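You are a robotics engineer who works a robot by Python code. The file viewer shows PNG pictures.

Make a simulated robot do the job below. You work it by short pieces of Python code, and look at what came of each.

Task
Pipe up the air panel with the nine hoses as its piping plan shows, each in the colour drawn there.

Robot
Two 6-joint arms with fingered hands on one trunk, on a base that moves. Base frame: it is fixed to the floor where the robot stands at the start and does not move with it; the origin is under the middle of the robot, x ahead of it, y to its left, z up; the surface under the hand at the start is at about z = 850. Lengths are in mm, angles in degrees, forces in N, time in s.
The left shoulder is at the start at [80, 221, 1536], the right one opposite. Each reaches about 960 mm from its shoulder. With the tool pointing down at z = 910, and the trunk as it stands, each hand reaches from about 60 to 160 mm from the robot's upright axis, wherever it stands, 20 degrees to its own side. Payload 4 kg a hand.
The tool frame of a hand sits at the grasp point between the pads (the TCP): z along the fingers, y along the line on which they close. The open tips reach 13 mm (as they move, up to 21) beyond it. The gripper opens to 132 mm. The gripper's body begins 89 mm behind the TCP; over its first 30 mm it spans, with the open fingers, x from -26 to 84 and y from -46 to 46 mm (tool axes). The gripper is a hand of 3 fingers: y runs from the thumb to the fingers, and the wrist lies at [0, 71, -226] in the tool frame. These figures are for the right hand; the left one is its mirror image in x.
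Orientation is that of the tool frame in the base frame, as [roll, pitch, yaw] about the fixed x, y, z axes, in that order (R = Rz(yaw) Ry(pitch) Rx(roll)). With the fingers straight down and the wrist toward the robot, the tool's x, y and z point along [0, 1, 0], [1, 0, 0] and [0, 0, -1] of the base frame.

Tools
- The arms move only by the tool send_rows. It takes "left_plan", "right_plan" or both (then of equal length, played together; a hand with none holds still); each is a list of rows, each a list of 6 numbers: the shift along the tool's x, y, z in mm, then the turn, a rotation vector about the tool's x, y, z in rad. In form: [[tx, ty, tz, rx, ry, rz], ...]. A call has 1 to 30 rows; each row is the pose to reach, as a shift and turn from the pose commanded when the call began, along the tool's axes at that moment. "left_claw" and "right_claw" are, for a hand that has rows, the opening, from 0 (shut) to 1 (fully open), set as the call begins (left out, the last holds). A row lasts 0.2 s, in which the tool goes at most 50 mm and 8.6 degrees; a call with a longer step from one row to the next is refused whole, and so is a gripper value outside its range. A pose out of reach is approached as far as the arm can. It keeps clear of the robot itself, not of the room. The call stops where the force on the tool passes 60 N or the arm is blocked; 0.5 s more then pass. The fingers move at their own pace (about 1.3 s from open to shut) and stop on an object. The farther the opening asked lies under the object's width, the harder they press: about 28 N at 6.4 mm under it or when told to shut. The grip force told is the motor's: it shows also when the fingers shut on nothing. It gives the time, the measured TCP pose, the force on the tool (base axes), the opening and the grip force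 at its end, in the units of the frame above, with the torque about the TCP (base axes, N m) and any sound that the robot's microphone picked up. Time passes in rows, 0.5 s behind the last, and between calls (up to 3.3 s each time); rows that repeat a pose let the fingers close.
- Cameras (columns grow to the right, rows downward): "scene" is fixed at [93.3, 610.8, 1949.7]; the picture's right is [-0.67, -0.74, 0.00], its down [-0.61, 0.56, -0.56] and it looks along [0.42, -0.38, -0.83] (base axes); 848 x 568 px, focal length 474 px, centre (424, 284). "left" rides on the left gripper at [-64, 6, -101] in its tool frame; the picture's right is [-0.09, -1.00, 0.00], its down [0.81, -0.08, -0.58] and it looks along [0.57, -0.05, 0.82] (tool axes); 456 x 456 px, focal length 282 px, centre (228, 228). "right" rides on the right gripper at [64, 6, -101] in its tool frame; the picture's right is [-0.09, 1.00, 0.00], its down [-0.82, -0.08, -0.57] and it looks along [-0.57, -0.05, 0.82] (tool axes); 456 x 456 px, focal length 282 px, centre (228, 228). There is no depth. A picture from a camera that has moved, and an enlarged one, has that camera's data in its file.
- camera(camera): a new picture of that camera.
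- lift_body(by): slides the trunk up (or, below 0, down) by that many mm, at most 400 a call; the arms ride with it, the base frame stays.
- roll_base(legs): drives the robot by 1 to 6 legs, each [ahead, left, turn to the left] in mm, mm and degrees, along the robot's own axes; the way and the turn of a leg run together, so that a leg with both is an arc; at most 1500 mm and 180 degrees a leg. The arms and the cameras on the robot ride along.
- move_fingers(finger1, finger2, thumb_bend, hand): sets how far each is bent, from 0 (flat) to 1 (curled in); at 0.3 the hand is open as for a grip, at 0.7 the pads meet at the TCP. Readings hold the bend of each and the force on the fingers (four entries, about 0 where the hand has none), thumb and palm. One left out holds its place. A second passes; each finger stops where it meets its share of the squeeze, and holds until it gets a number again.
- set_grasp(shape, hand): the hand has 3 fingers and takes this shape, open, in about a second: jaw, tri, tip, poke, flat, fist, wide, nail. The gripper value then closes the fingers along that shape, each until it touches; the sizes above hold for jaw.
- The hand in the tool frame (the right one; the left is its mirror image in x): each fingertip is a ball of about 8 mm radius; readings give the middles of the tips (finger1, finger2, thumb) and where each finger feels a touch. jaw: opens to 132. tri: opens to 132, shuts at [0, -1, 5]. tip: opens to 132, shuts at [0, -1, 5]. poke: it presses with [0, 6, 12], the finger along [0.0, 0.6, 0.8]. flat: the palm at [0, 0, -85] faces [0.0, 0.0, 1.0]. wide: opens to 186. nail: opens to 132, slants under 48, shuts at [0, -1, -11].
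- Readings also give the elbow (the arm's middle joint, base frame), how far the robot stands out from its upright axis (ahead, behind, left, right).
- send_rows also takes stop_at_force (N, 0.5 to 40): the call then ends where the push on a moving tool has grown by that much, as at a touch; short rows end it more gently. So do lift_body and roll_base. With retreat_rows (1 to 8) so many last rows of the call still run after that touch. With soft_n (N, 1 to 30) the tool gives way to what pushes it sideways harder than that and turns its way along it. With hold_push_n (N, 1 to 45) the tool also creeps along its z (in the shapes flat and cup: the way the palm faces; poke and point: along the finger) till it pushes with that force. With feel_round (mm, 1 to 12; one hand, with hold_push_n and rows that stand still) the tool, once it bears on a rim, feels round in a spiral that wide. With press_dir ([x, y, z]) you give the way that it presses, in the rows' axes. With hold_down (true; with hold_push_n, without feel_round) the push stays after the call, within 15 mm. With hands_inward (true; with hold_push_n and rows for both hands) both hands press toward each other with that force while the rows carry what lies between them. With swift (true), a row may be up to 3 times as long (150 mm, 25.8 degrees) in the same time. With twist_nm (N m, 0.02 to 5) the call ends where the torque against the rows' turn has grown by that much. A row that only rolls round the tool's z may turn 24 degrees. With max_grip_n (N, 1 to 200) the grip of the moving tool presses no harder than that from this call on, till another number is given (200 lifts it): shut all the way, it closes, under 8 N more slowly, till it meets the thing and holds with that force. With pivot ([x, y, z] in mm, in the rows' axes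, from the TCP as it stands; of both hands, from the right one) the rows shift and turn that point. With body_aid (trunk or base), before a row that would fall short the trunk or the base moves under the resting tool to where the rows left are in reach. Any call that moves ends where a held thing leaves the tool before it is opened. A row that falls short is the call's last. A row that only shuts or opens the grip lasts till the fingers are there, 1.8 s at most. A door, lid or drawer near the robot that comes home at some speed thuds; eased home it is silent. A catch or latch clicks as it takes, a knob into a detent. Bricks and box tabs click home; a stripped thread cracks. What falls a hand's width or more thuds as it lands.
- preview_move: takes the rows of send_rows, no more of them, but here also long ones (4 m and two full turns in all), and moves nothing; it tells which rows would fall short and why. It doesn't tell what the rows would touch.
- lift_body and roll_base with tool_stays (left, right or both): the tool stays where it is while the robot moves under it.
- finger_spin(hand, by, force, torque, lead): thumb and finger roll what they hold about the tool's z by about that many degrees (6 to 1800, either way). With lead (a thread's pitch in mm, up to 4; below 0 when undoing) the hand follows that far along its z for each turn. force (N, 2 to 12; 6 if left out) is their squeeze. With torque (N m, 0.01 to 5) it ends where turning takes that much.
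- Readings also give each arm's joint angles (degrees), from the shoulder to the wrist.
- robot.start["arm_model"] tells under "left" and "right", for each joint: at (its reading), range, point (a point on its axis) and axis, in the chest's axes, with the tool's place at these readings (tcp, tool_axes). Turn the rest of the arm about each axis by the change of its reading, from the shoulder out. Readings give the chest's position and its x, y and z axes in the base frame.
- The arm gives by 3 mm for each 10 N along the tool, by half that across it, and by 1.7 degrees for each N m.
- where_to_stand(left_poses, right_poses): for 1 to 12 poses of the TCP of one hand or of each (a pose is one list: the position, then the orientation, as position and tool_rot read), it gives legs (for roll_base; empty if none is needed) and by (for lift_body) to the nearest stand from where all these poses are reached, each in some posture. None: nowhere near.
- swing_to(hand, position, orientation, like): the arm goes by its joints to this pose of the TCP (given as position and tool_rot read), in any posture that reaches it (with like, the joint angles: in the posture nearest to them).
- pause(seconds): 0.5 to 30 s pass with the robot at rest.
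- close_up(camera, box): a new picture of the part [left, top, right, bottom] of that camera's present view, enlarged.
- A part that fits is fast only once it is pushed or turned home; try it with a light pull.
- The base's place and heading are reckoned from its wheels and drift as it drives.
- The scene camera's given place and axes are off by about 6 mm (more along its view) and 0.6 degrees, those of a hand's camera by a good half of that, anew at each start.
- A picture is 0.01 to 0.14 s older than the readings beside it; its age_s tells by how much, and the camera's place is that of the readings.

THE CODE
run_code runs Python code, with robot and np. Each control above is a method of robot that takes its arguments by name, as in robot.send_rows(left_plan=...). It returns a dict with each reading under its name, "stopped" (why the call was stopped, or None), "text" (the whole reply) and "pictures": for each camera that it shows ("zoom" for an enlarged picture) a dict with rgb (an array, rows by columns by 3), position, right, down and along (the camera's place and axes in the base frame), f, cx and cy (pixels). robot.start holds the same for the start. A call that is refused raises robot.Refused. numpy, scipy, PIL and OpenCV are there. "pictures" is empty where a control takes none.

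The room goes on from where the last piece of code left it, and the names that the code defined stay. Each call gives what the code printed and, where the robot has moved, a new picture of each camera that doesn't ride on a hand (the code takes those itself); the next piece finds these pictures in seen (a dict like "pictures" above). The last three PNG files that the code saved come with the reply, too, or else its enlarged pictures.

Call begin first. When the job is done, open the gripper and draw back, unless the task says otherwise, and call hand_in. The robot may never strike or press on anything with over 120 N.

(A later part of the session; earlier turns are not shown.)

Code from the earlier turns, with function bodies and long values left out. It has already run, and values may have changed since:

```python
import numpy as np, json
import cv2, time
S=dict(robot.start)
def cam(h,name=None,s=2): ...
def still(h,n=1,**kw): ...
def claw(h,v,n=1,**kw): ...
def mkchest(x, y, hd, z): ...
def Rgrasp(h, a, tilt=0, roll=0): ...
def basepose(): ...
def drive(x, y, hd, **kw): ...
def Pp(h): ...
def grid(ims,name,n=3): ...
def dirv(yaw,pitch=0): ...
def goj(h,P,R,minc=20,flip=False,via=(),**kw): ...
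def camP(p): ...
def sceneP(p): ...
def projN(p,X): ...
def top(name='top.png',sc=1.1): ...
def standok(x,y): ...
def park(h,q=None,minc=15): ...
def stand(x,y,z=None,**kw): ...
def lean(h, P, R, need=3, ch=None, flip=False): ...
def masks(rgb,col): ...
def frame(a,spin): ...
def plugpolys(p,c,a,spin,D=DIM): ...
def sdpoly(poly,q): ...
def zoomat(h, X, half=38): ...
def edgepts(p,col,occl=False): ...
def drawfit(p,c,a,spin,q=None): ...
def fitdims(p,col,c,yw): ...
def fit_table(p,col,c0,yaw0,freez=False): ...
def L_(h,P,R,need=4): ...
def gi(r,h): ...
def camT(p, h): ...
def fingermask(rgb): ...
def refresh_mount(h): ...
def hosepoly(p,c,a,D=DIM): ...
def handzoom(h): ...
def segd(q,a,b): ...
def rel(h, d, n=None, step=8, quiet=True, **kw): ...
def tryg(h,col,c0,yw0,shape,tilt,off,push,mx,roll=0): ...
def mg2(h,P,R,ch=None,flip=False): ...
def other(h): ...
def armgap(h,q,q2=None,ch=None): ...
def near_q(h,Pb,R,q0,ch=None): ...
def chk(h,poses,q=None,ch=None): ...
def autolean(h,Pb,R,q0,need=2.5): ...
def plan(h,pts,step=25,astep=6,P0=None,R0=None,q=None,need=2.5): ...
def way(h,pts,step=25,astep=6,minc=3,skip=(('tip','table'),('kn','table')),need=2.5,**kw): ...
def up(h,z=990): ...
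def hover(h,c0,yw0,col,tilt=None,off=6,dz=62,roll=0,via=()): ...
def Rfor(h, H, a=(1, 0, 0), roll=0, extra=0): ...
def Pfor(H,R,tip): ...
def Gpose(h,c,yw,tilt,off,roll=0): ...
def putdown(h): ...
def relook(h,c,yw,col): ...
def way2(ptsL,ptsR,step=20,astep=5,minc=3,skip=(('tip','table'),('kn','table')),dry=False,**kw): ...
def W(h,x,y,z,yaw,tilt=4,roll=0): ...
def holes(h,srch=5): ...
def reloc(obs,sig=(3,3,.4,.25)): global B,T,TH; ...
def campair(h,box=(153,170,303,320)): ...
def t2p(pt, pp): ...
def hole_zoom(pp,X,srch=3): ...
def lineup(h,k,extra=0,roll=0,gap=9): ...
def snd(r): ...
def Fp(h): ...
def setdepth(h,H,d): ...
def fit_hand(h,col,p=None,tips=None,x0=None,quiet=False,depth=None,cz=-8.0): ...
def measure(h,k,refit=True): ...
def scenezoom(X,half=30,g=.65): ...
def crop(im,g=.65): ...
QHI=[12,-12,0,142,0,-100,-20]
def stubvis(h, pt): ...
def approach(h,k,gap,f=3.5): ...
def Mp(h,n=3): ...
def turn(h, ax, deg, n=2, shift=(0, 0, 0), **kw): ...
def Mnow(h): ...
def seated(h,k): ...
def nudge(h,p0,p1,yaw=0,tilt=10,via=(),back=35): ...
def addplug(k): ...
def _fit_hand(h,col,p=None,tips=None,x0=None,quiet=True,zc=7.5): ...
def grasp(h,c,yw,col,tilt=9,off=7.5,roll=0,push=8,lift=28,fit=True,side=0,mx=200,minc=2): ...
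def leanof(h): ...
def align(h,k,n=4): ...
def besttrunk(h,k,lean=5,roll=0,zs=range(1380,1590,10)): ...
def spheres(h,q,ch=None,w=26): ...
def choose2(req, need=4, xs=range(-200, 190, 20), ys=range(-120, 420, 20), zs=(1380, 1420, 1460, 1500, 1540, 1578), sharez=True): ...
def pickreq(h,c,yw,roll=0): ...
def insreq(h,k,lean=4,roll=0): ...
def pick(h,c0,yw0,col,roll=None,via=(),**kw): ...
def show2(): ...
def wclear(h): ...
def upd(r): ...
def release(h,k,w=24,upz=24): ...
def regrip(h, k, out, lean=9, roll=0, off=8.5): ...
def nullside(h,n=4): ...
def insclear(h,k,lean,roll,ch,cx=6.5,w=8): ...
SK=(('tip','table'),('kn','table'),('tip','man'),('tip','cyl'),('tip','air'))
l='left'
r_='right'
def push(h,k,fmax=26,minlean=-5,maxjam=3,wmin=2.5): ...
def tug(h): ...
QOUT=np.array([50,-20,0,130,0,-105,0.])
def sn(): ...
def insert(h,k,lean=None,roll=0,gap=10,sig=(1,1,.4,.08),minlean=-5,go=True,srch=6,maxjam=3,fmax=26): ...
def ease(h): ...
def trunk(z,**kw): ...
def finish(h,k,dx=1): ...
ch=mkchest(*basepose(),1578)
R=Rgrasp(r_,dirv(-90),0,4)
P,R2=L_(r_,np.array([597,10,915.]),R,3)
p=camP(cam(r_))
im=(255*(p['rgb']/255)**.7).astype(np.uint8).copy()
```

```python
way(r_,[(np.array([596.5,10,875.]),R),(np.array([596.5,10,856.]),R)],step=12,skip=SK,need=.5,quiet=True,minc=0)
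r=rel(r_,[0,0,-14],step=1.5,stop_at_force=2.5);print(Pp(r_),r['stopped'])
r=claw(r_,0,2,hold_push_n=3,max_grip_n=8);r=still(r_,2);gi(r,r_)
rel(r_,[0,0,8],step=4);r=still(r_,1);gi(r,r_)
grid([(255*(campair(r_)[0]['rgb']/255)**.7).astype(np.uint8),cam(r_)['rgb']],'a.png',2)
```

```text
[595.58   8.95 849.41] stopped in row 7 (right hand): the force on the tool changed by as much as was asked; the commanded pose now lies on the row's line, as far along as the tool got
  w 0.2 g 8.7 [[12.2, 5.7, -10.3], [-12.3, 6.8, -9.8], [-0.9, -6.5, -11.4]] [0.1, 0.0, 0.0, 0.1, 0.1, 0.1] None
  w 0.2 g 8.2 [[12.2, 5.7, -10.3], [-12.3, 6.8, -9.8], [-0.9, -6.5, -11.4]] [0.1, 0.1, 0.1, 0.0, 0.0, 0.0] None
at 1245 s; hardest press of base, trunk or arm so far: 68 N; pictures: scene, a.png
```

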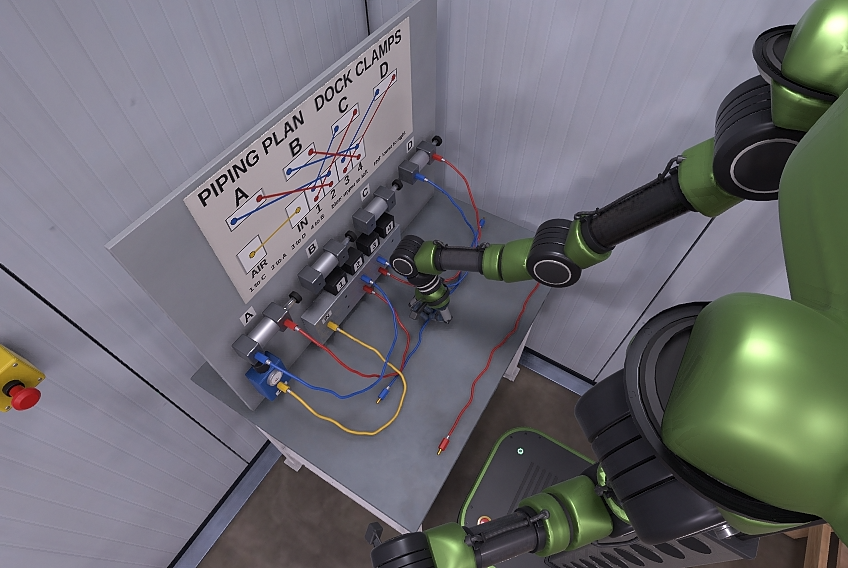

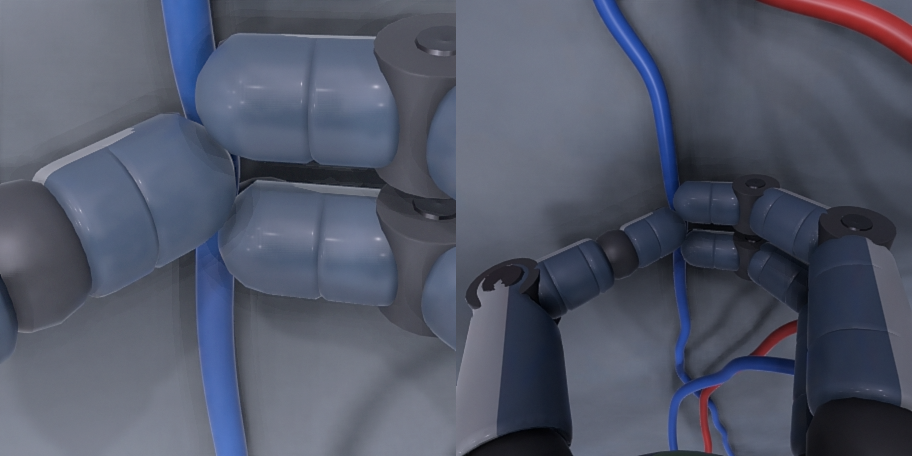

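```python
claw(r_,26/132,3,max_grip_n=200);trunk(1545,tool_stays='right')
R=Rgrasp(r_,dirv(-90),0,-2)
way(r_,[(np.array([592,10,858.]),R)],step=12,skip=SK,need=0,quiet=True,minc=-2)
r=rel(r_,[0,0,-16],step=1.5,stop_at_force=2.5);print(Pp(r_),r['stopped'],r['right_finger forces'],S['right_joint angles'])
rel(r_,[0,0,.7],1)
r=rel(r_,[-45,0,0],step=4,stop_at_force=6);print(Pp(r_),r['stopped'],r['right_finger forces'],Fp(r_),S['right_joint angles'])
grid([(255*(campair(r_)[0]['rgb']/255)**.7).astype(np.uint8),cam(r_)['rgb']],'a.png',2);z=top(sc=1.0)
```

```text
[592.58   8.69 847.91] stopped in row 9 (right hand): the force on the tool changed by as much as was asked; the commanded pose now lies on the row's line, as far along as the tool got [0.0, 0.1, 0.0, 0.0, 0.3, 0.0] [-10.0, 30.1, 0.0, 37.2, 7.0, -108.5, 9.9]
[547.82  10.43 849.21] None [0.1, 0.0, 0.0, 0.0, 0.0, 0.0] [-0.14 -0.48  1.2 ] [-11.1, 19.4, 0.0, 54.6, 8.1, -114.9, 11.9]
at 1254 s; hardest press of base, trunk or arm so far: 68 N; pictures: scene, a.png, top.png
```

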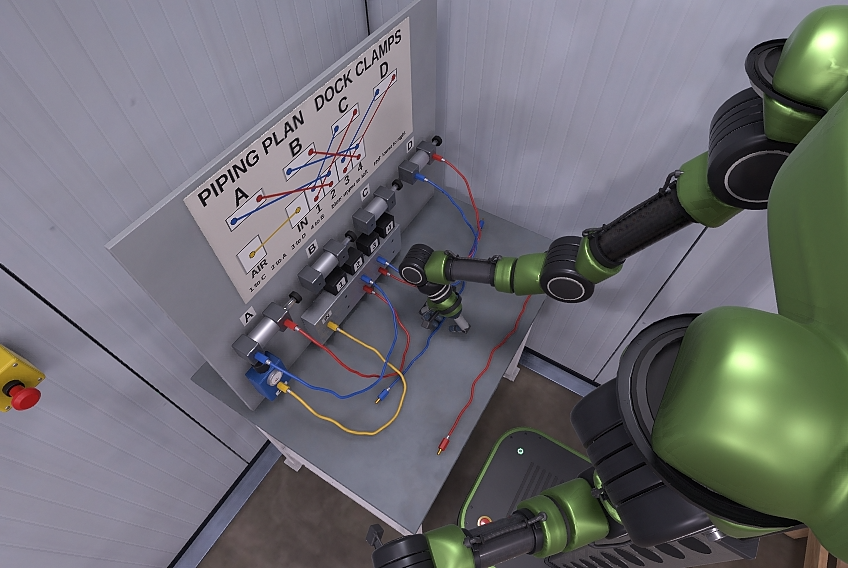

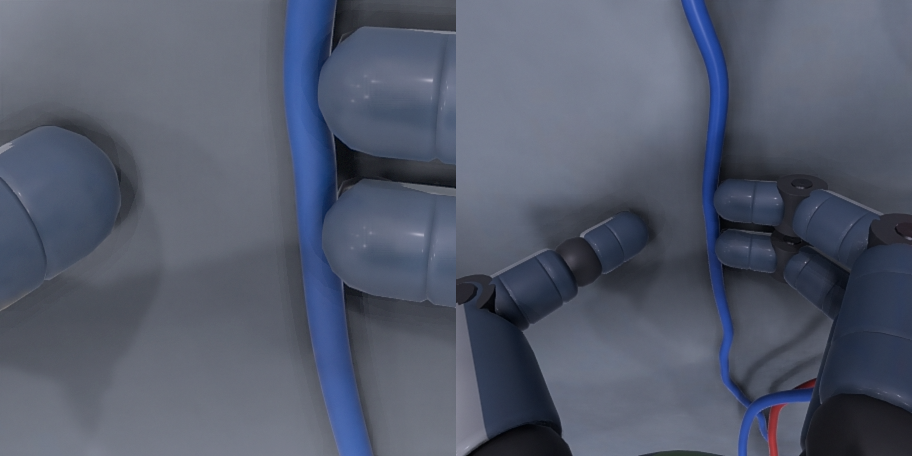

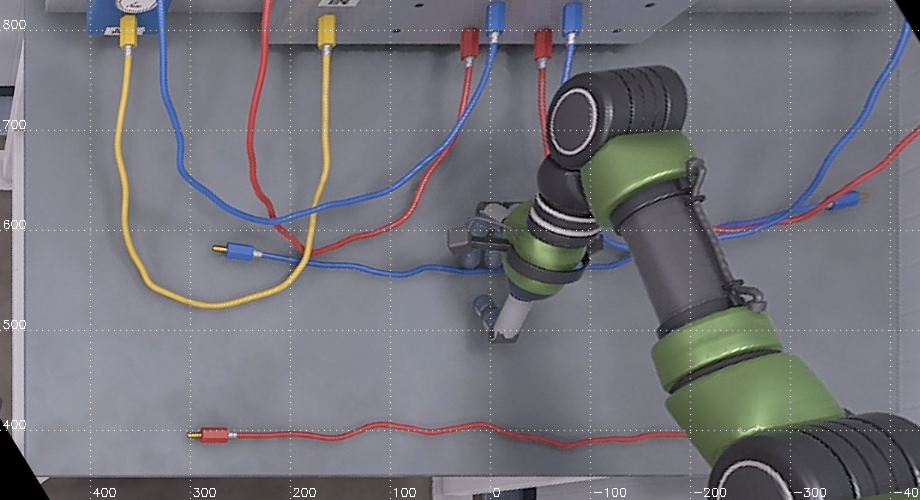

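```python
b=basepose();drive(b[0]-85,b[1],b[2],stop_at_force=6);print(Pp(r_),Fp(r_))
grid([cam(r_)['rgb']],'a.png',1);z=top(sc=1.0)
```

```text
drive None [ -7.59 139.    -0.27] [611.0, 290.0, 521.0, 304.0]
[464.6   10.57 849.41] [ 1.03 -0.41  2.1 ]
at 1256 s; hardest press of base, trunk or arm so far: 68 N; pictures: scene, a.png, top.png
```

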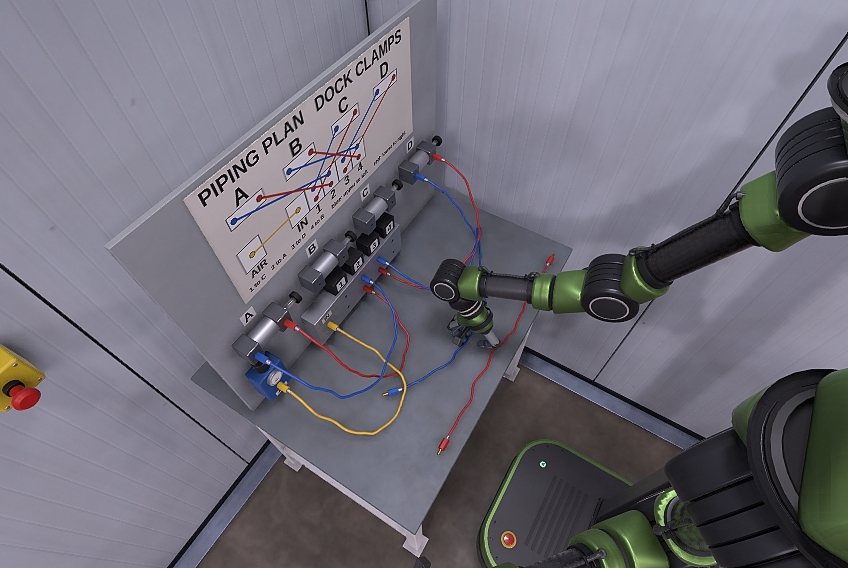

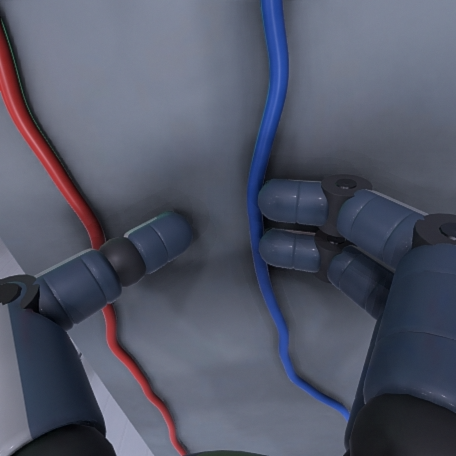

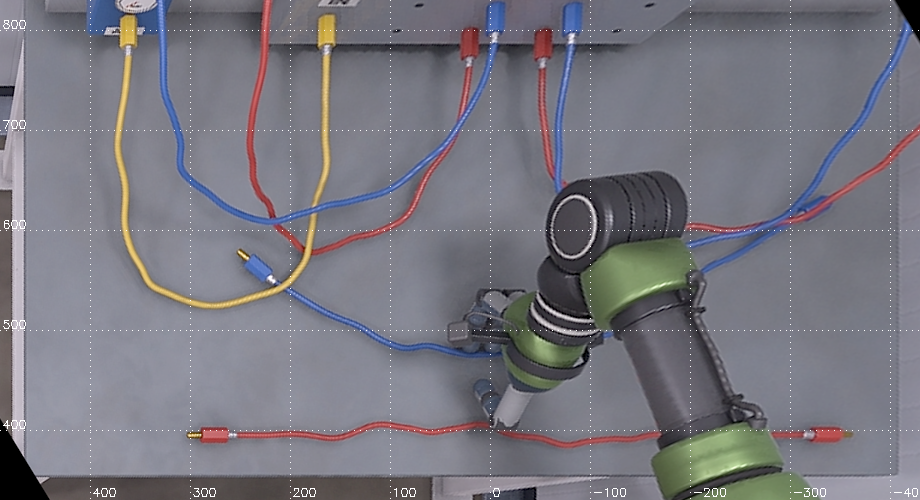

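```python
rel(r_,[5,0,3],1);way(r_,[(Pp(r_)+[0,0,60],None)],quiet=True,skip=SK)
def rakereq(h,p0,p1,yaw,roll):
    R=Rgrasp(h,dirv(yaw),0,roll);return [(h,np.r_[p0,846.],R),(h,np.r_[p0,858.],R),(h,np.r_[p1,848.],R)]
def rake(h,p0,p1,yaw,roll=-2,f=6):
    R=Rgrasp(h,dirv(yaw),0,roll)
    way(h,[(np.r_[Pp(h)[:2],max(915,Pp(h)[2])],None),(np.r_[p0,915.],R),(np.r_[p0,875.],R),(np.r_[p0,858.],R)],step=14,skip=SK,need=.3,quiet=True,minc=-2)
    r=rel(h,[0,0,-16],step=1.5,stop_at_force=2.5);z=Pp(h)[2];print('touch',Pp(h),bool(r['stopped']))
    if z>851.5 or not r['stopped']:print('odd touch');return False
    rel(h,[0,0,.7],1);d=np.r_[np.array(p1,float)-p0,0]
    r=rel(h,d,step=4,stop_at_force=f);print(Pp(h),r['stopped'],Fp(h),S[h+'_joint angles'])
    rel(h,-d/np.linalg.norm(d)*5+[0,0,3],1);way(h,[(Pp(h)+[0,0,62],None)],quiet=True,skip=SK,minc=-5);return True
g1=rakereq(r_,[508,140],[445,140],-100,-2);g2=rakereq(r_,[520,-140],[455,-140],-80,-2)
print(choose2([g1,g2],zs=(1500,1520,1540,1560,1578),need=3))
z=top(sc=1.2)
```

```text
(np.float64(3.2), 40, 140, [1540, 1578])
at 1258 s; hardest press of base, trunk or arm so far: 68 N; pictures: scene, top.png
```

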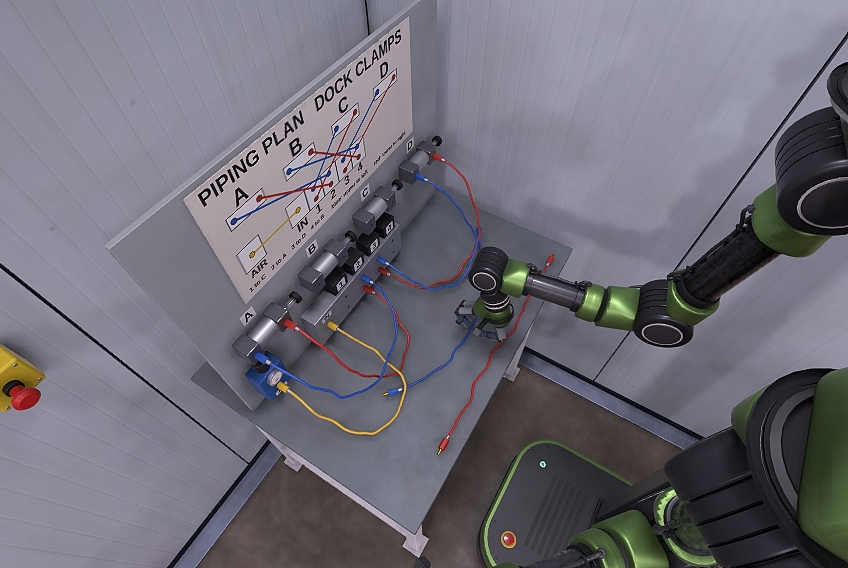

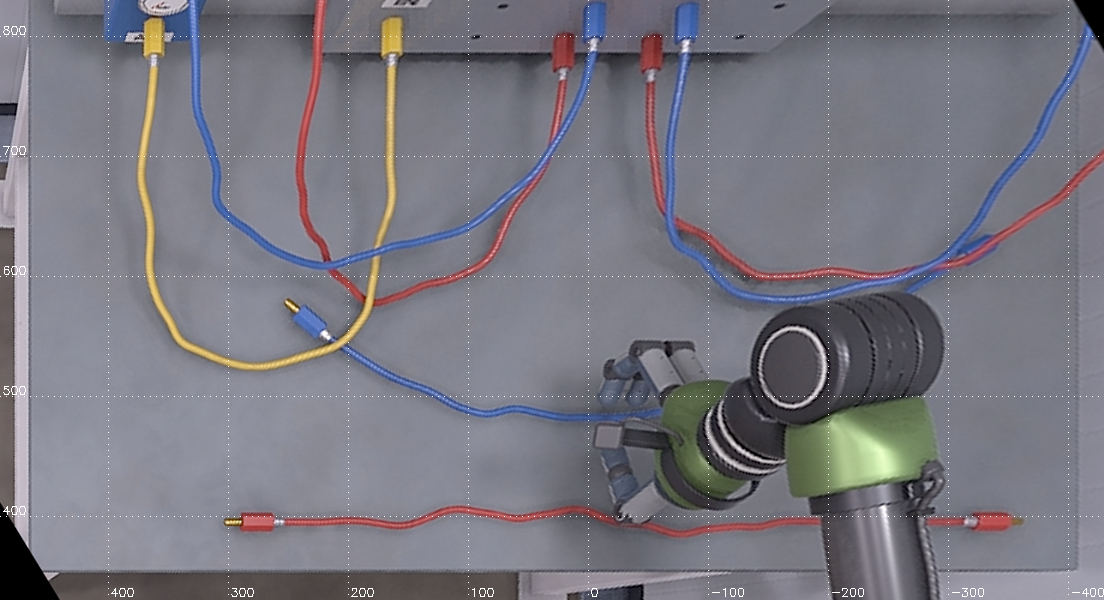

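```python
drive(40,143,0);trunk(1540)
rake(r_,[505,150],[442,150],-105,-2)
way(r_,[W(r_,470,-60,960,-85,0,8)],quiet=True,skip=SK);trunk(1578)
z=top(sc=1.2);grid([cam(r_)['rgb']],'a.png',1)
```

```text
drive None [ 39.27 146.75   0.13] [529.0, 290.0, 521.0, 304.0]
touch [504.02 150.75 848.21] True
[441.37 149.89 848.91] None [-0.11  0.34  1.2 ] [-27.4, 13.4, 0.0, 63.6, 28.3, -108.2, 43.6]
at 1276 s; hardest press of base, trunk or arm so far: 68 N; pictures: scene, top.png, a.png
```

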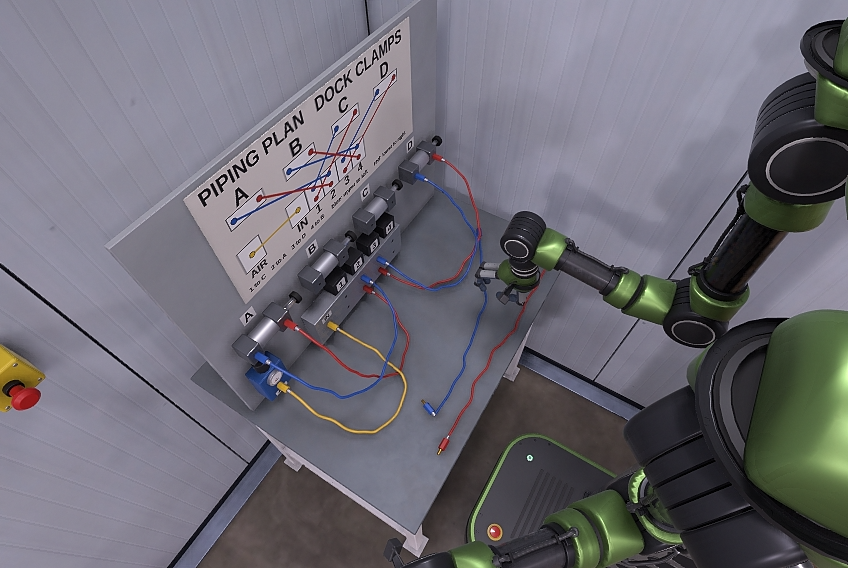

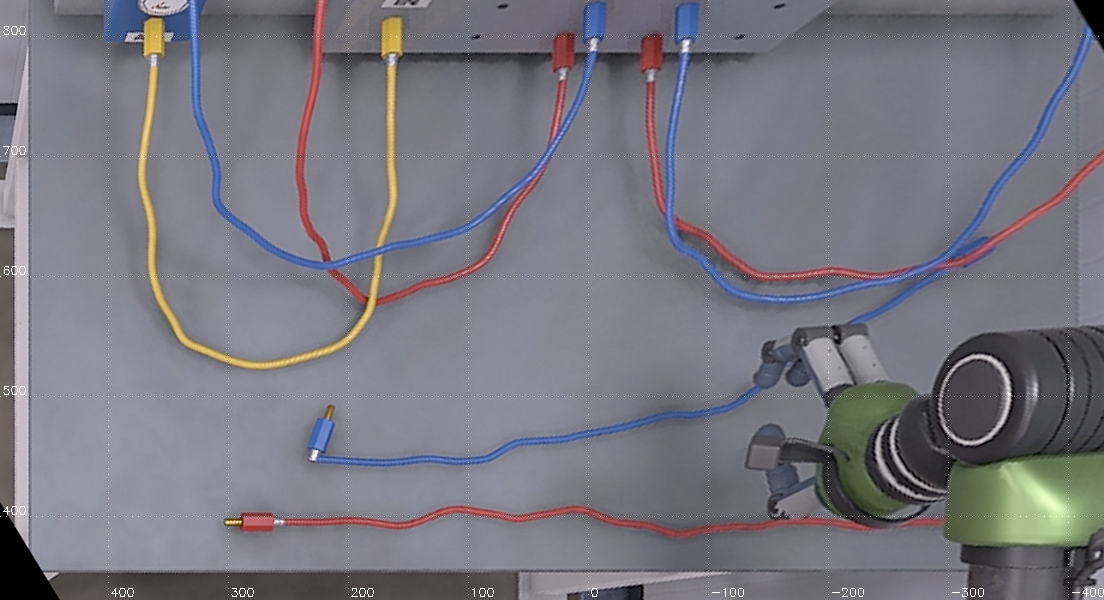

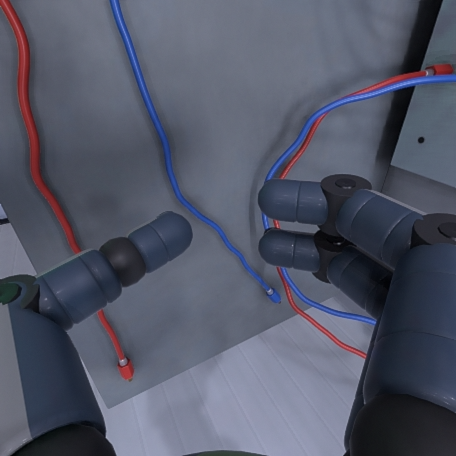

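```python
z=scenezoom(np.array([462,222,857.]),18);im1=crop(z['rgb'],.8)
z=scenezoom(np.array([590,-270,857.]),45);im2=crop(z['rgb'],.8)
grid([im1,im2],'a.png',2)
```

```text
at 1276 s; hardest press of base, trunk or arm so far: 68 N; pictures: a.png
```

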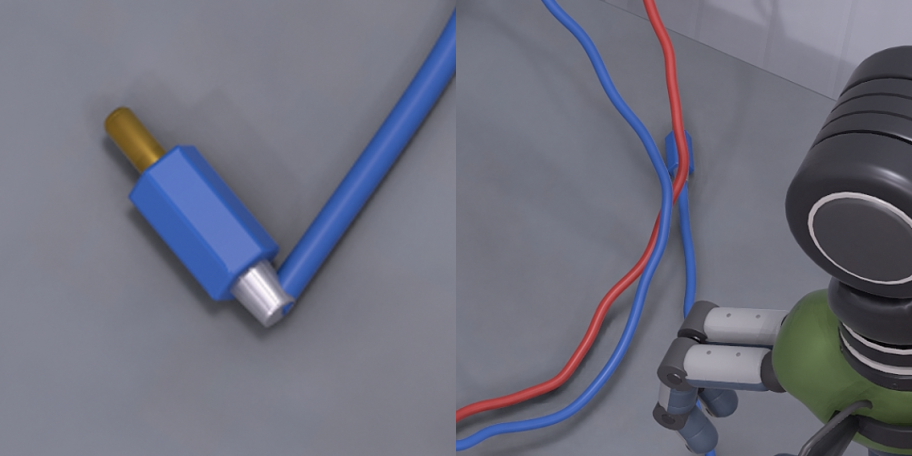

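```python
park(r_,QHI)
c0=np.array([469,222,857.]);G,Rg=Gpose(l,c0,-15,2,-7,-3)
print(mg2(l,G,Rg,mkchest(*basepose(),1578)),mg2(l,G+[0,0,10],Rg,mkchest(*basepose(),1578)))
print(choose2([[(l,G,Rg),(l,G+[0,0,10],Rg)],pickreq(r_,[470,-60,857],-80,3),pickreq(r_,[396,-337,857],-90,3)],need=3))
```

```text
20.973921381317382 22.280542811807038
(np.float64(3.1), 39, 147, [1540, 1578, 1578])
at 1279 s; hardest press of base, trunk or arm so far: 68 N; pictures: scene
```

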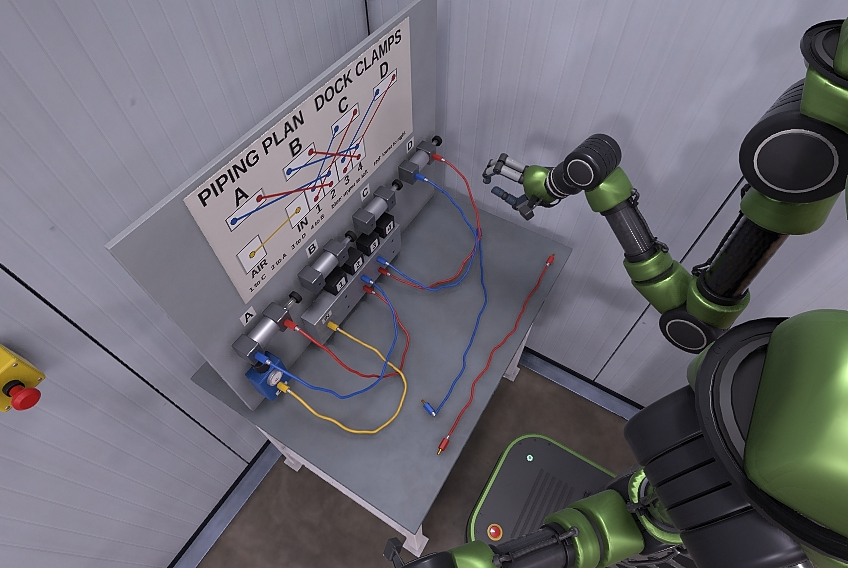

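```python
c,yw,im=hover(l,c0,-15,'b',tilt=2,off=-7,roll=-3)
grid([im,cam(l)['rgb']],'a.png',2)
```

```text
plug [466.5  223.82 857.03] -19.3 {'n': 270, 'rms': 0.17, 'spin': 1, 'pitch': 1.2}
at 1285 s; hardest press of base, trunk or arm so far: 68 N; pictures: scene, a.png
```

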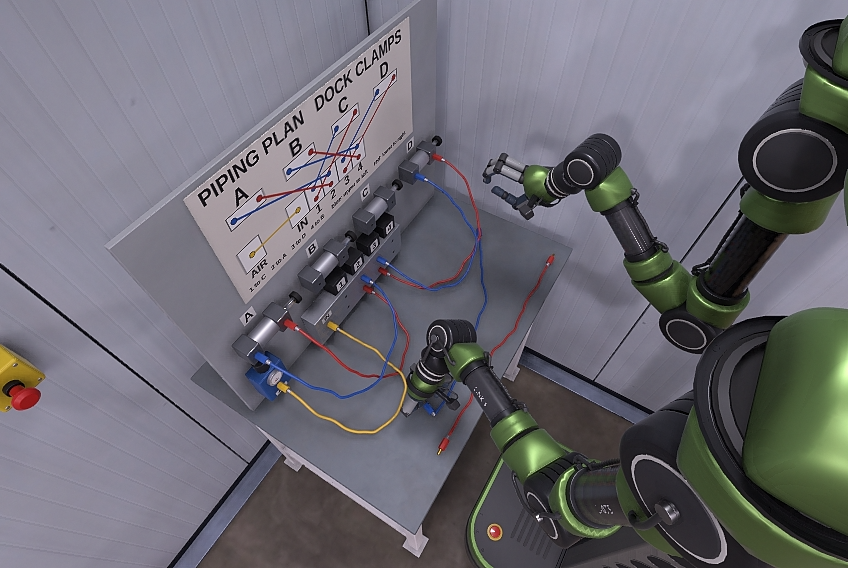

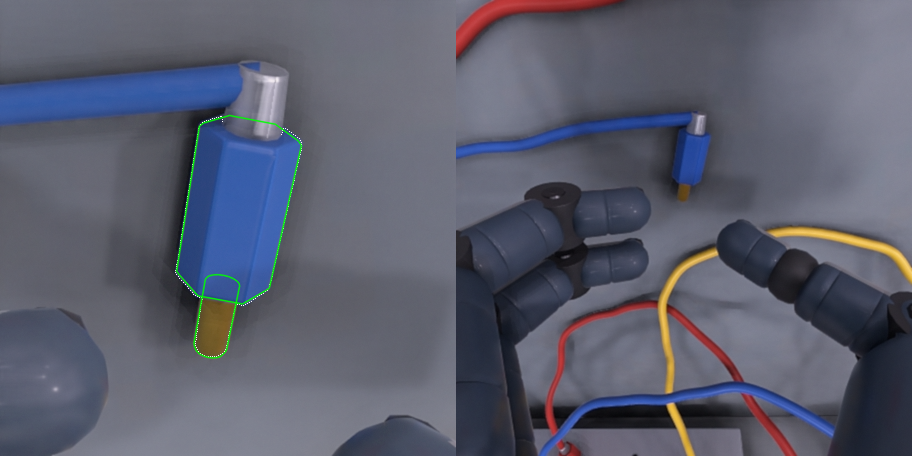

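```python
H=grasp(l,c,yw,'b',tilt=2,off=-7.5,roll=-3,fit=False,push=6)
grid([(255*(campair(l)[0]['rgb']/255)**.7).astype(np.uint8),cam(l)['rgb']],'a.png',2)
```

```text
touch [-0.46  0.81  3.15] [0.1, 0.1, 0.0, 0.1, 0.1, 0.1] True
  w 6.2 g 27.9 [[-12.0, 12.1, -10.2], [11.5, 9.6, -10.4], [0.5, -8.7, -13.6]] [13.0, 10.8, 0.0, 0.0, 20.4, 0.0] [[-10.9, 6.5, -6.2], [14.5, 3.7, -6.4], [-0.3, -5.7, -9.3]]
at 1295 s; hardest press of base, trunk or arm so far: 68 N; pictures: scene, a.png
```

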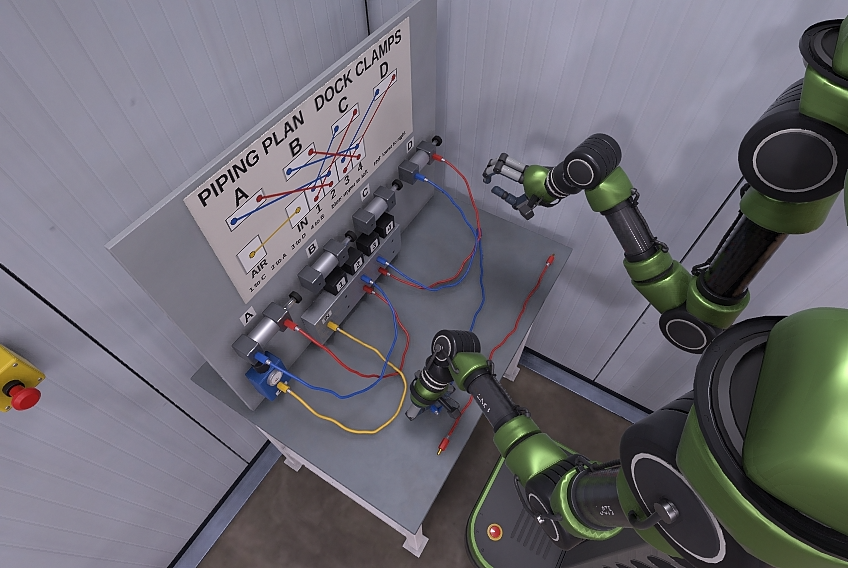

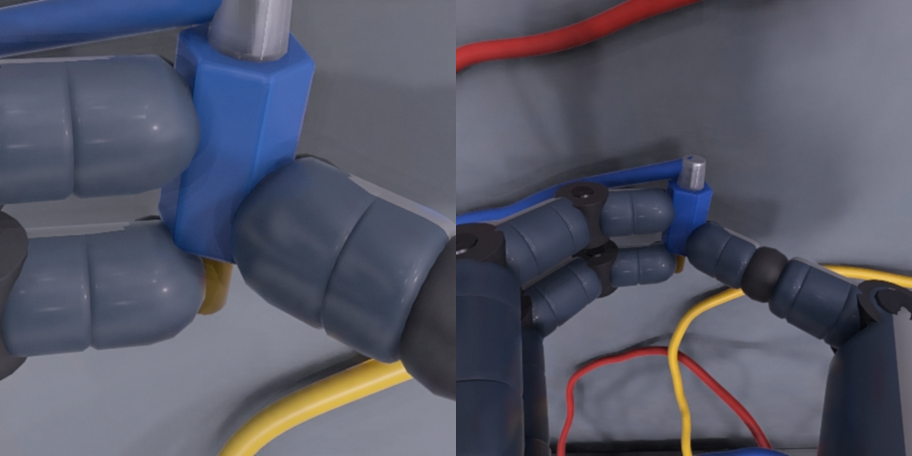

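```python
r=way(l,[W(l,455,250,895,35,2),W(l,445,290,900,90,2),W(l,425,420,925,98,2),W(l,410,560,950,98,2)],step=14,quiet=True,skip=SK);gi(r,l)
z=top(sc=1.2);grid([cam(l)['rgb']],'a.png',1)
```

```text
w 4.1 g 28.0 [[-11.2, 11.5, -11.1], [10.9, 9.5, -11.4], [-0.2, -10.4, -11.8]] [14.8, 11.1, 0.0, 0.0, 24.2, 0.0] [[-12.1, 6.7, -4.3], [15.7, 4.1, -4.8], [-0.7, -6.4, -8.9]]
at 1304 s; hardest press of base, trunk or arm so far: 68 N; pictures: scene, top.png, a.png
```

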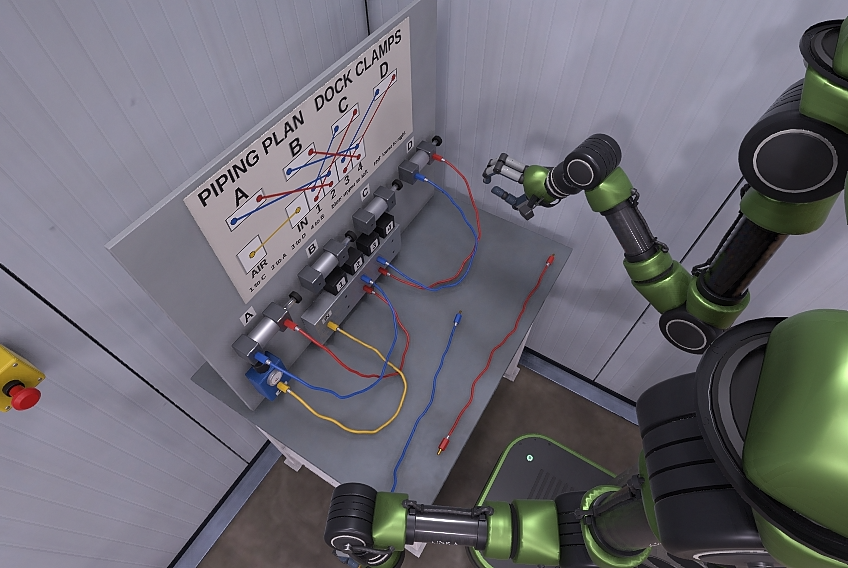

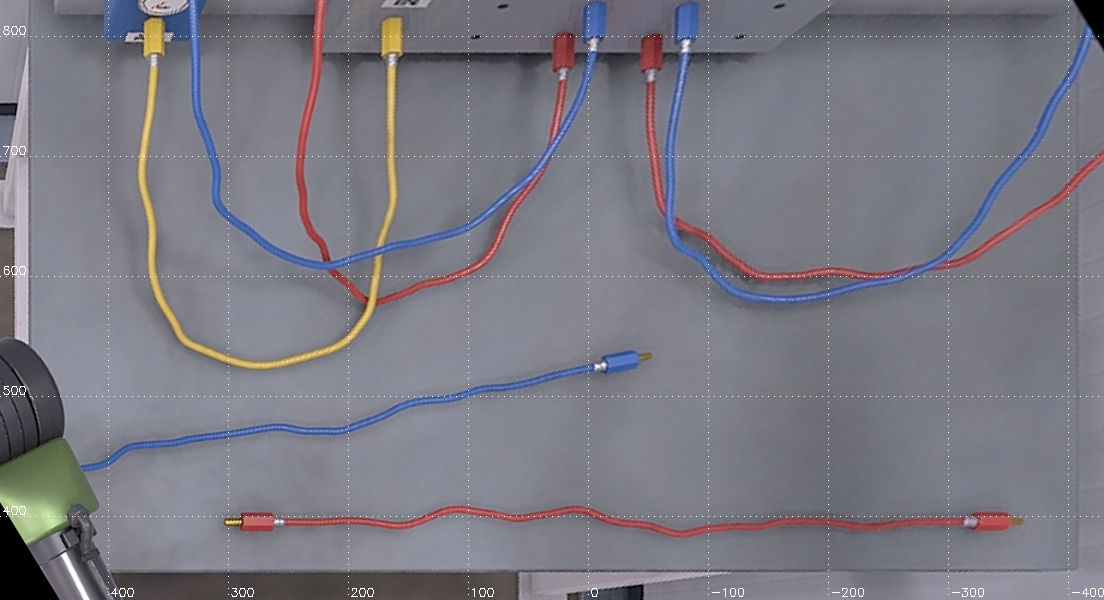

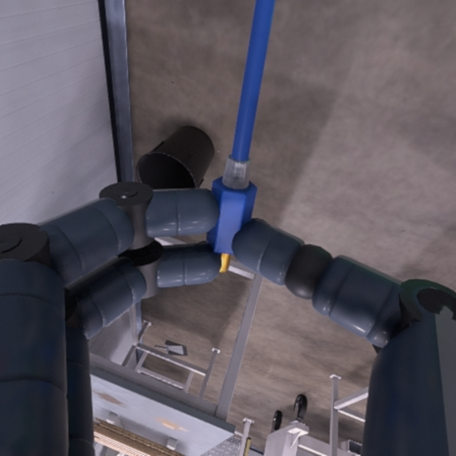

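```python
print(mg2(r_,*pickreq(r_,[529,-27,857],-79,3)[0][1:],mkchest(*basepose(),1578)))
H=pick(r_,np.array([529,-27.]),-79,'b');gi(S,l)
PL=[W(l,440,440,905,92,2),W(l,462,345,875,90,2)]
PR=[W(r_,490,-140,895,-86,9),W(r_,468,-245,875,-90,9,3)]
r=way2(PL,PR);gi(r,l);gi(r,r_)
z=top(sc=1.2)
```

```text
9.897206955106839
plug [530.85 -23.74 857.  ] -78.7 {'n': 259, 'rms': 0.17, 'spin': 1, 'pitch': -0.1}
touch [1.02 0.87 1.47] [0.1, 0.0, 0.0, 0.0, 0.8, 0.0] True
  w 6.3 g 27.8 [[12.1, 9.9, -11.0], [-12.7, 12.0, -9.4], [-0.1, -9.4, -14.8]] [9.3, 13.7, 0.1, 0.1, 21.9, 0.0] [[11.6, 6.5, -9.7], [-11.5, 7.1, -6.9], [-1.1, -5.3, -9.1]]
  in hand right : c [-6.84  1.03 -8.  ] tip [-33.78  -0.45  -4.96] yaw -3.2 pitch -6.4 spin 46 rms 0.28 n 268
  w 4.4 g 27.6 [[-11.2, 11.5, -11.1], [10.9, 9.5, -11.4], [-0.2, -10.4, -11.8]] [16.2, 10.6, 0.0, 0.1, 24.9, 0.0] [[-11.0, 7.0, -4.2], [16.5, 4.7, -4.8], [-0.1, -6.1, -9.1]]
way2 clear (105.0, 'cam', 'table', 'right') gap 282 {'left': array([  -3.74,    2.62,    0.  ,   77.22,    0.93, -112.38,    4.58]), 'right': array([  17.85,   10.45,    0.  ,   66.36,  -18.59, -110.  ,  -15.58])}
stop None [(array([462.48, 345.28, 874.71]), 4.3, 28.1), (array([ 470.65, -243.61,  874.01]), 6.3, 28.4)]
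  w 4.3 g 28.1 [[-11.2, 11.5, -11.1], [10.9, 9.5, -11.4], [-0.2, -10.4, -11.8]] [16.1, 10.6, 0.0, 0.0, 24.8, 0.0] [[-11.0, 6.9, -3.6], [15.8, 4.3, -5.3], [-0.6, -6.3, -8.8]]
  w 6.3 g 28.4 [[12.1, 9.9, -11.0], [-12.7, 12.0, -9.4], [-0.1, -9.4, -14.8]] [9.2, 13.8, 0.0, 0.0, 21.9, 0.0] [[11.3, 5.7, -8.9], [-12.0, 7.3, -7.5], [-0.8, -5.1, -9.7]]
at 1322 s; hardest press of base, trunk or arm so far: 68 N; pictures: scene, top.png
```

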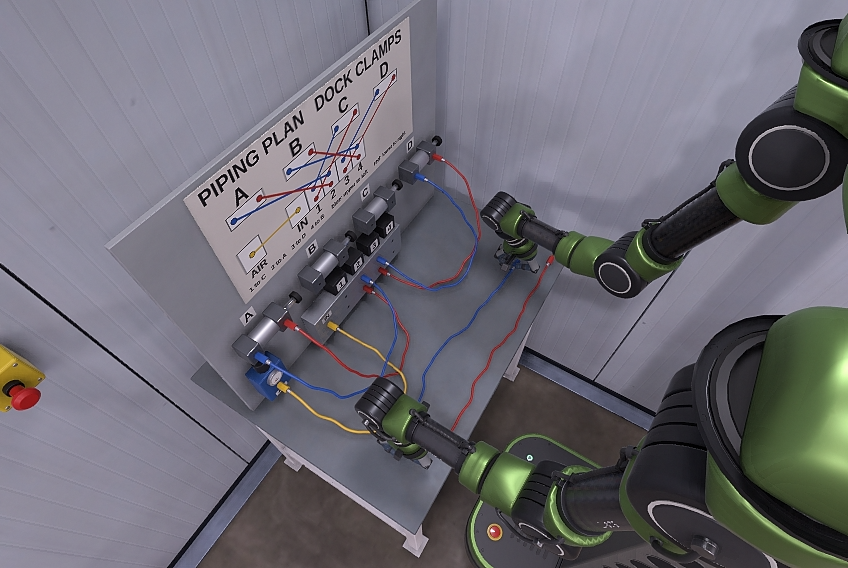

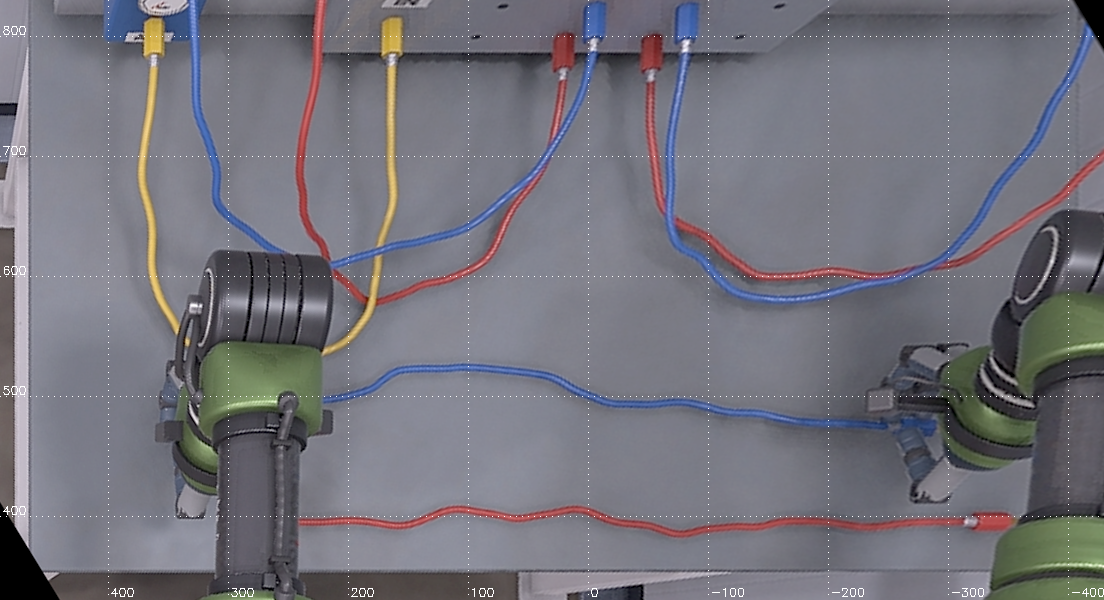

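```python
putdown(l);putdown(r_)
way(l,[W(l,450,400,1050,60,10)],quiet=True,skip=SK);park(l,QOUT)
b=basepose()
for ro in (0,8,12,15):print(ro,insclear(r_,'l4',7.5,ro,mkchest(100,140,0,1450)),insclear(r_,'u4',7.5,ro,mkchest(100,140,0,1480)))
print(choose2([pickreq(r_,[396,-337,857],-90,3),insreq(r_,'l4',7.5,10),pickreq(r_,[468,-252,857],-90,3),insreq(r_,'u4',7.5,10)],need=5))
z=top(sc=1.2)
```

```text
0 (np.float64(19.9), (4.6, 'flange', 'cyl')) (np.float64(21.5), (4.1, 'kn', 'valves'))
8 (np.float64(21.0), (4.6, 'flange', 'cyl')) (np.float64(22.3), (4.1, 'kn', 'valves'))
12 (np.float64(21.2), (4.6, 'flange', 'cyl')) (np.float64(22.5), (4.1, 'kn', 'valves'))
15 (np.float64(21.3), (4.6, 'flange', 'cyl')) (np.float64(22.8), (4.1, 'kn', 'valves'))
(np.float64(8.2), 39, 147, [1578, 1380, 1578, 1420])
at 1340 s; hardest press of base, trunk or arm so far: 68 N; pictures: scene, top.png
```

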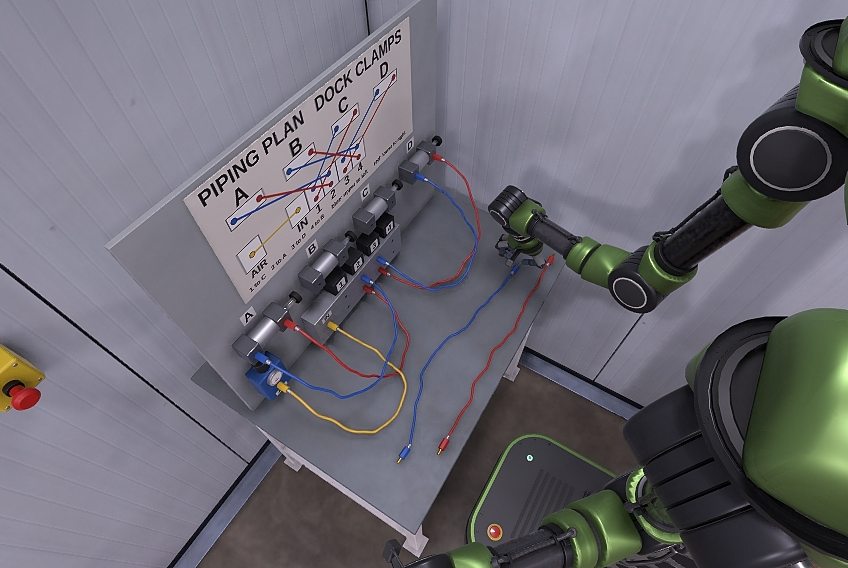

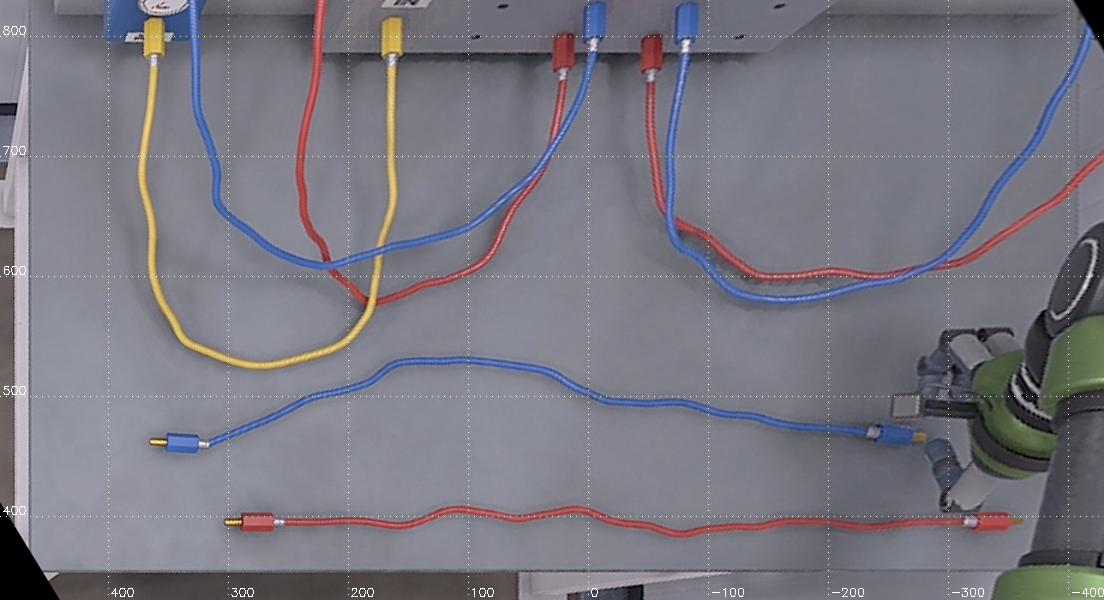

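```python
H=pick(r_,np.array([396,-337.]),-90,'r');print(H['c'],H['x'])
r=way(r_,[W(r_,420,-300,950,-80,8,3),W(r_,480,-230,1020,-55,8,5)],quiet=True,skip=SK,step=18);gi(r,r_)
grid([H['timg'],H['im']],'a.png',2);z=top(sc=1.0)
```

```text
plug [ 395.89 -331.95  856.99] -90.0 {'n': 258, 'rms': 0.15, 'spin': 2, 'pitch': -0.7}
touch [-0.7   0.65  1.87] [0.1, 0.0, 0.0, 0.1, 0.7, 0.1] True
  w 6.4 g 28.1 [[12.0, 11.1, -10.1], [-12.6, 12.9, -10.6], [0.0, -7.5, -14.8]] [10.1, 13.0, 0.1, 0.1, 22.5, 0.0] [[11.2, 6.3, -9.1], [-11.8, 7.9, -5.6], [-1.0, -4.0, -10.0]]
  in hand right : c [-8.39  1.87 -8.  ] tip [-35.42   1.2   -5.47] yaw -1.4 pitch -5.4 spin 19 rms 0.27 n 244
[-8.39  1.87 -8.  ] [-8.9  -1.84  7.51 -1.43 -5.35 18.63  0.5   0.15]
  w 5.9 g 27.5 [[12.2, 9.9, -11.1], [-12.6, 12.9, -10.6], [0.0, -7.5, -14.8]] [11.5, 13.6, 0.0, 0.0, 26.7, 0.1] [[9.9, 4.9, -5.9], [-9.6, 7.3, -5.7], [0.2, -4.7, -7.6]]
at 1355 s; hardest press of base, trunk or arm so far: 68 N; pictures: scene, a.png, top.png
```

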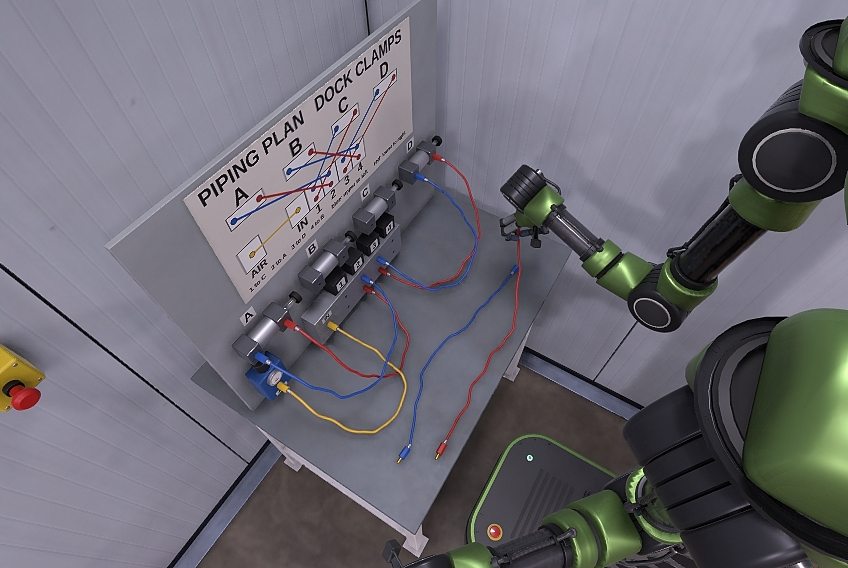

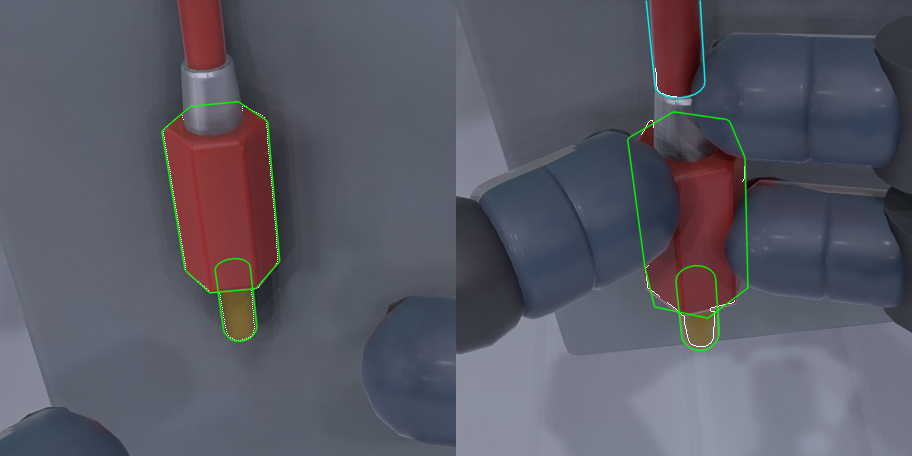

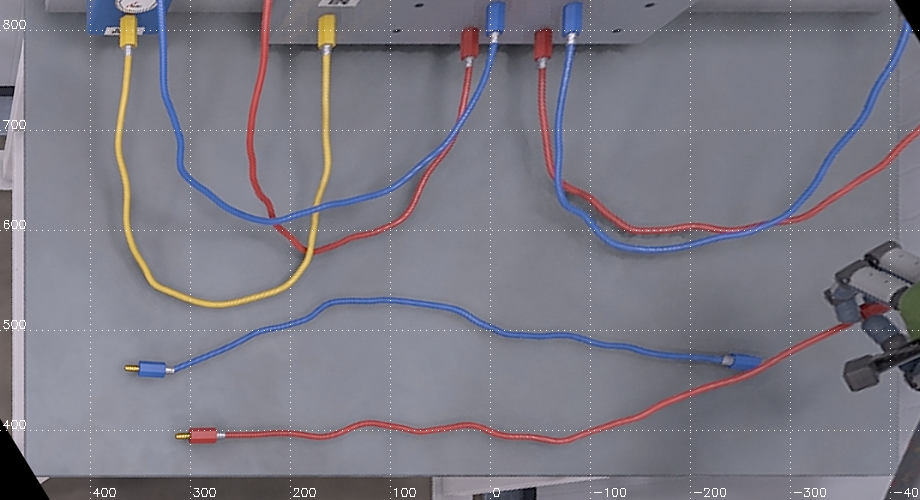

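```python
drive(90,143,0)
r=way(r_,[W(r_,590,-160,1030,-32,8,8),W(r_,665,-112,1005,-14,9,11)],quiet=True,skip=SK,step=18);gi(r,r_)
zt=besttrunk(r_,'l4',7.5,11);print(zt)
z=top(sc=1.0);grid([cam(r_)['rgb']],'a.png',1)
```

```text
drive None [ 87.98 137.58  -0.37] [491.0, 290.0, 524.0, 416.0]
  w 5.8 g 28.0 [[12.3, 10.8, -9.9], [-12.6, 12.9, -10.6], [0.0, -7.5, -14.8]] [11.7, 13.5, 0.0, 0.1, 26.4, 0.0] [[9.3, 4.7, -4.7], [-11.1, 7.6, -5.4], [-0.4, -5.0, -7.4]]
(np.float64(19.5), 1440)
at 1360 s; hardest press of base, trunk or arm so far: 68 N; pictures: scene, top.png, a.png
```

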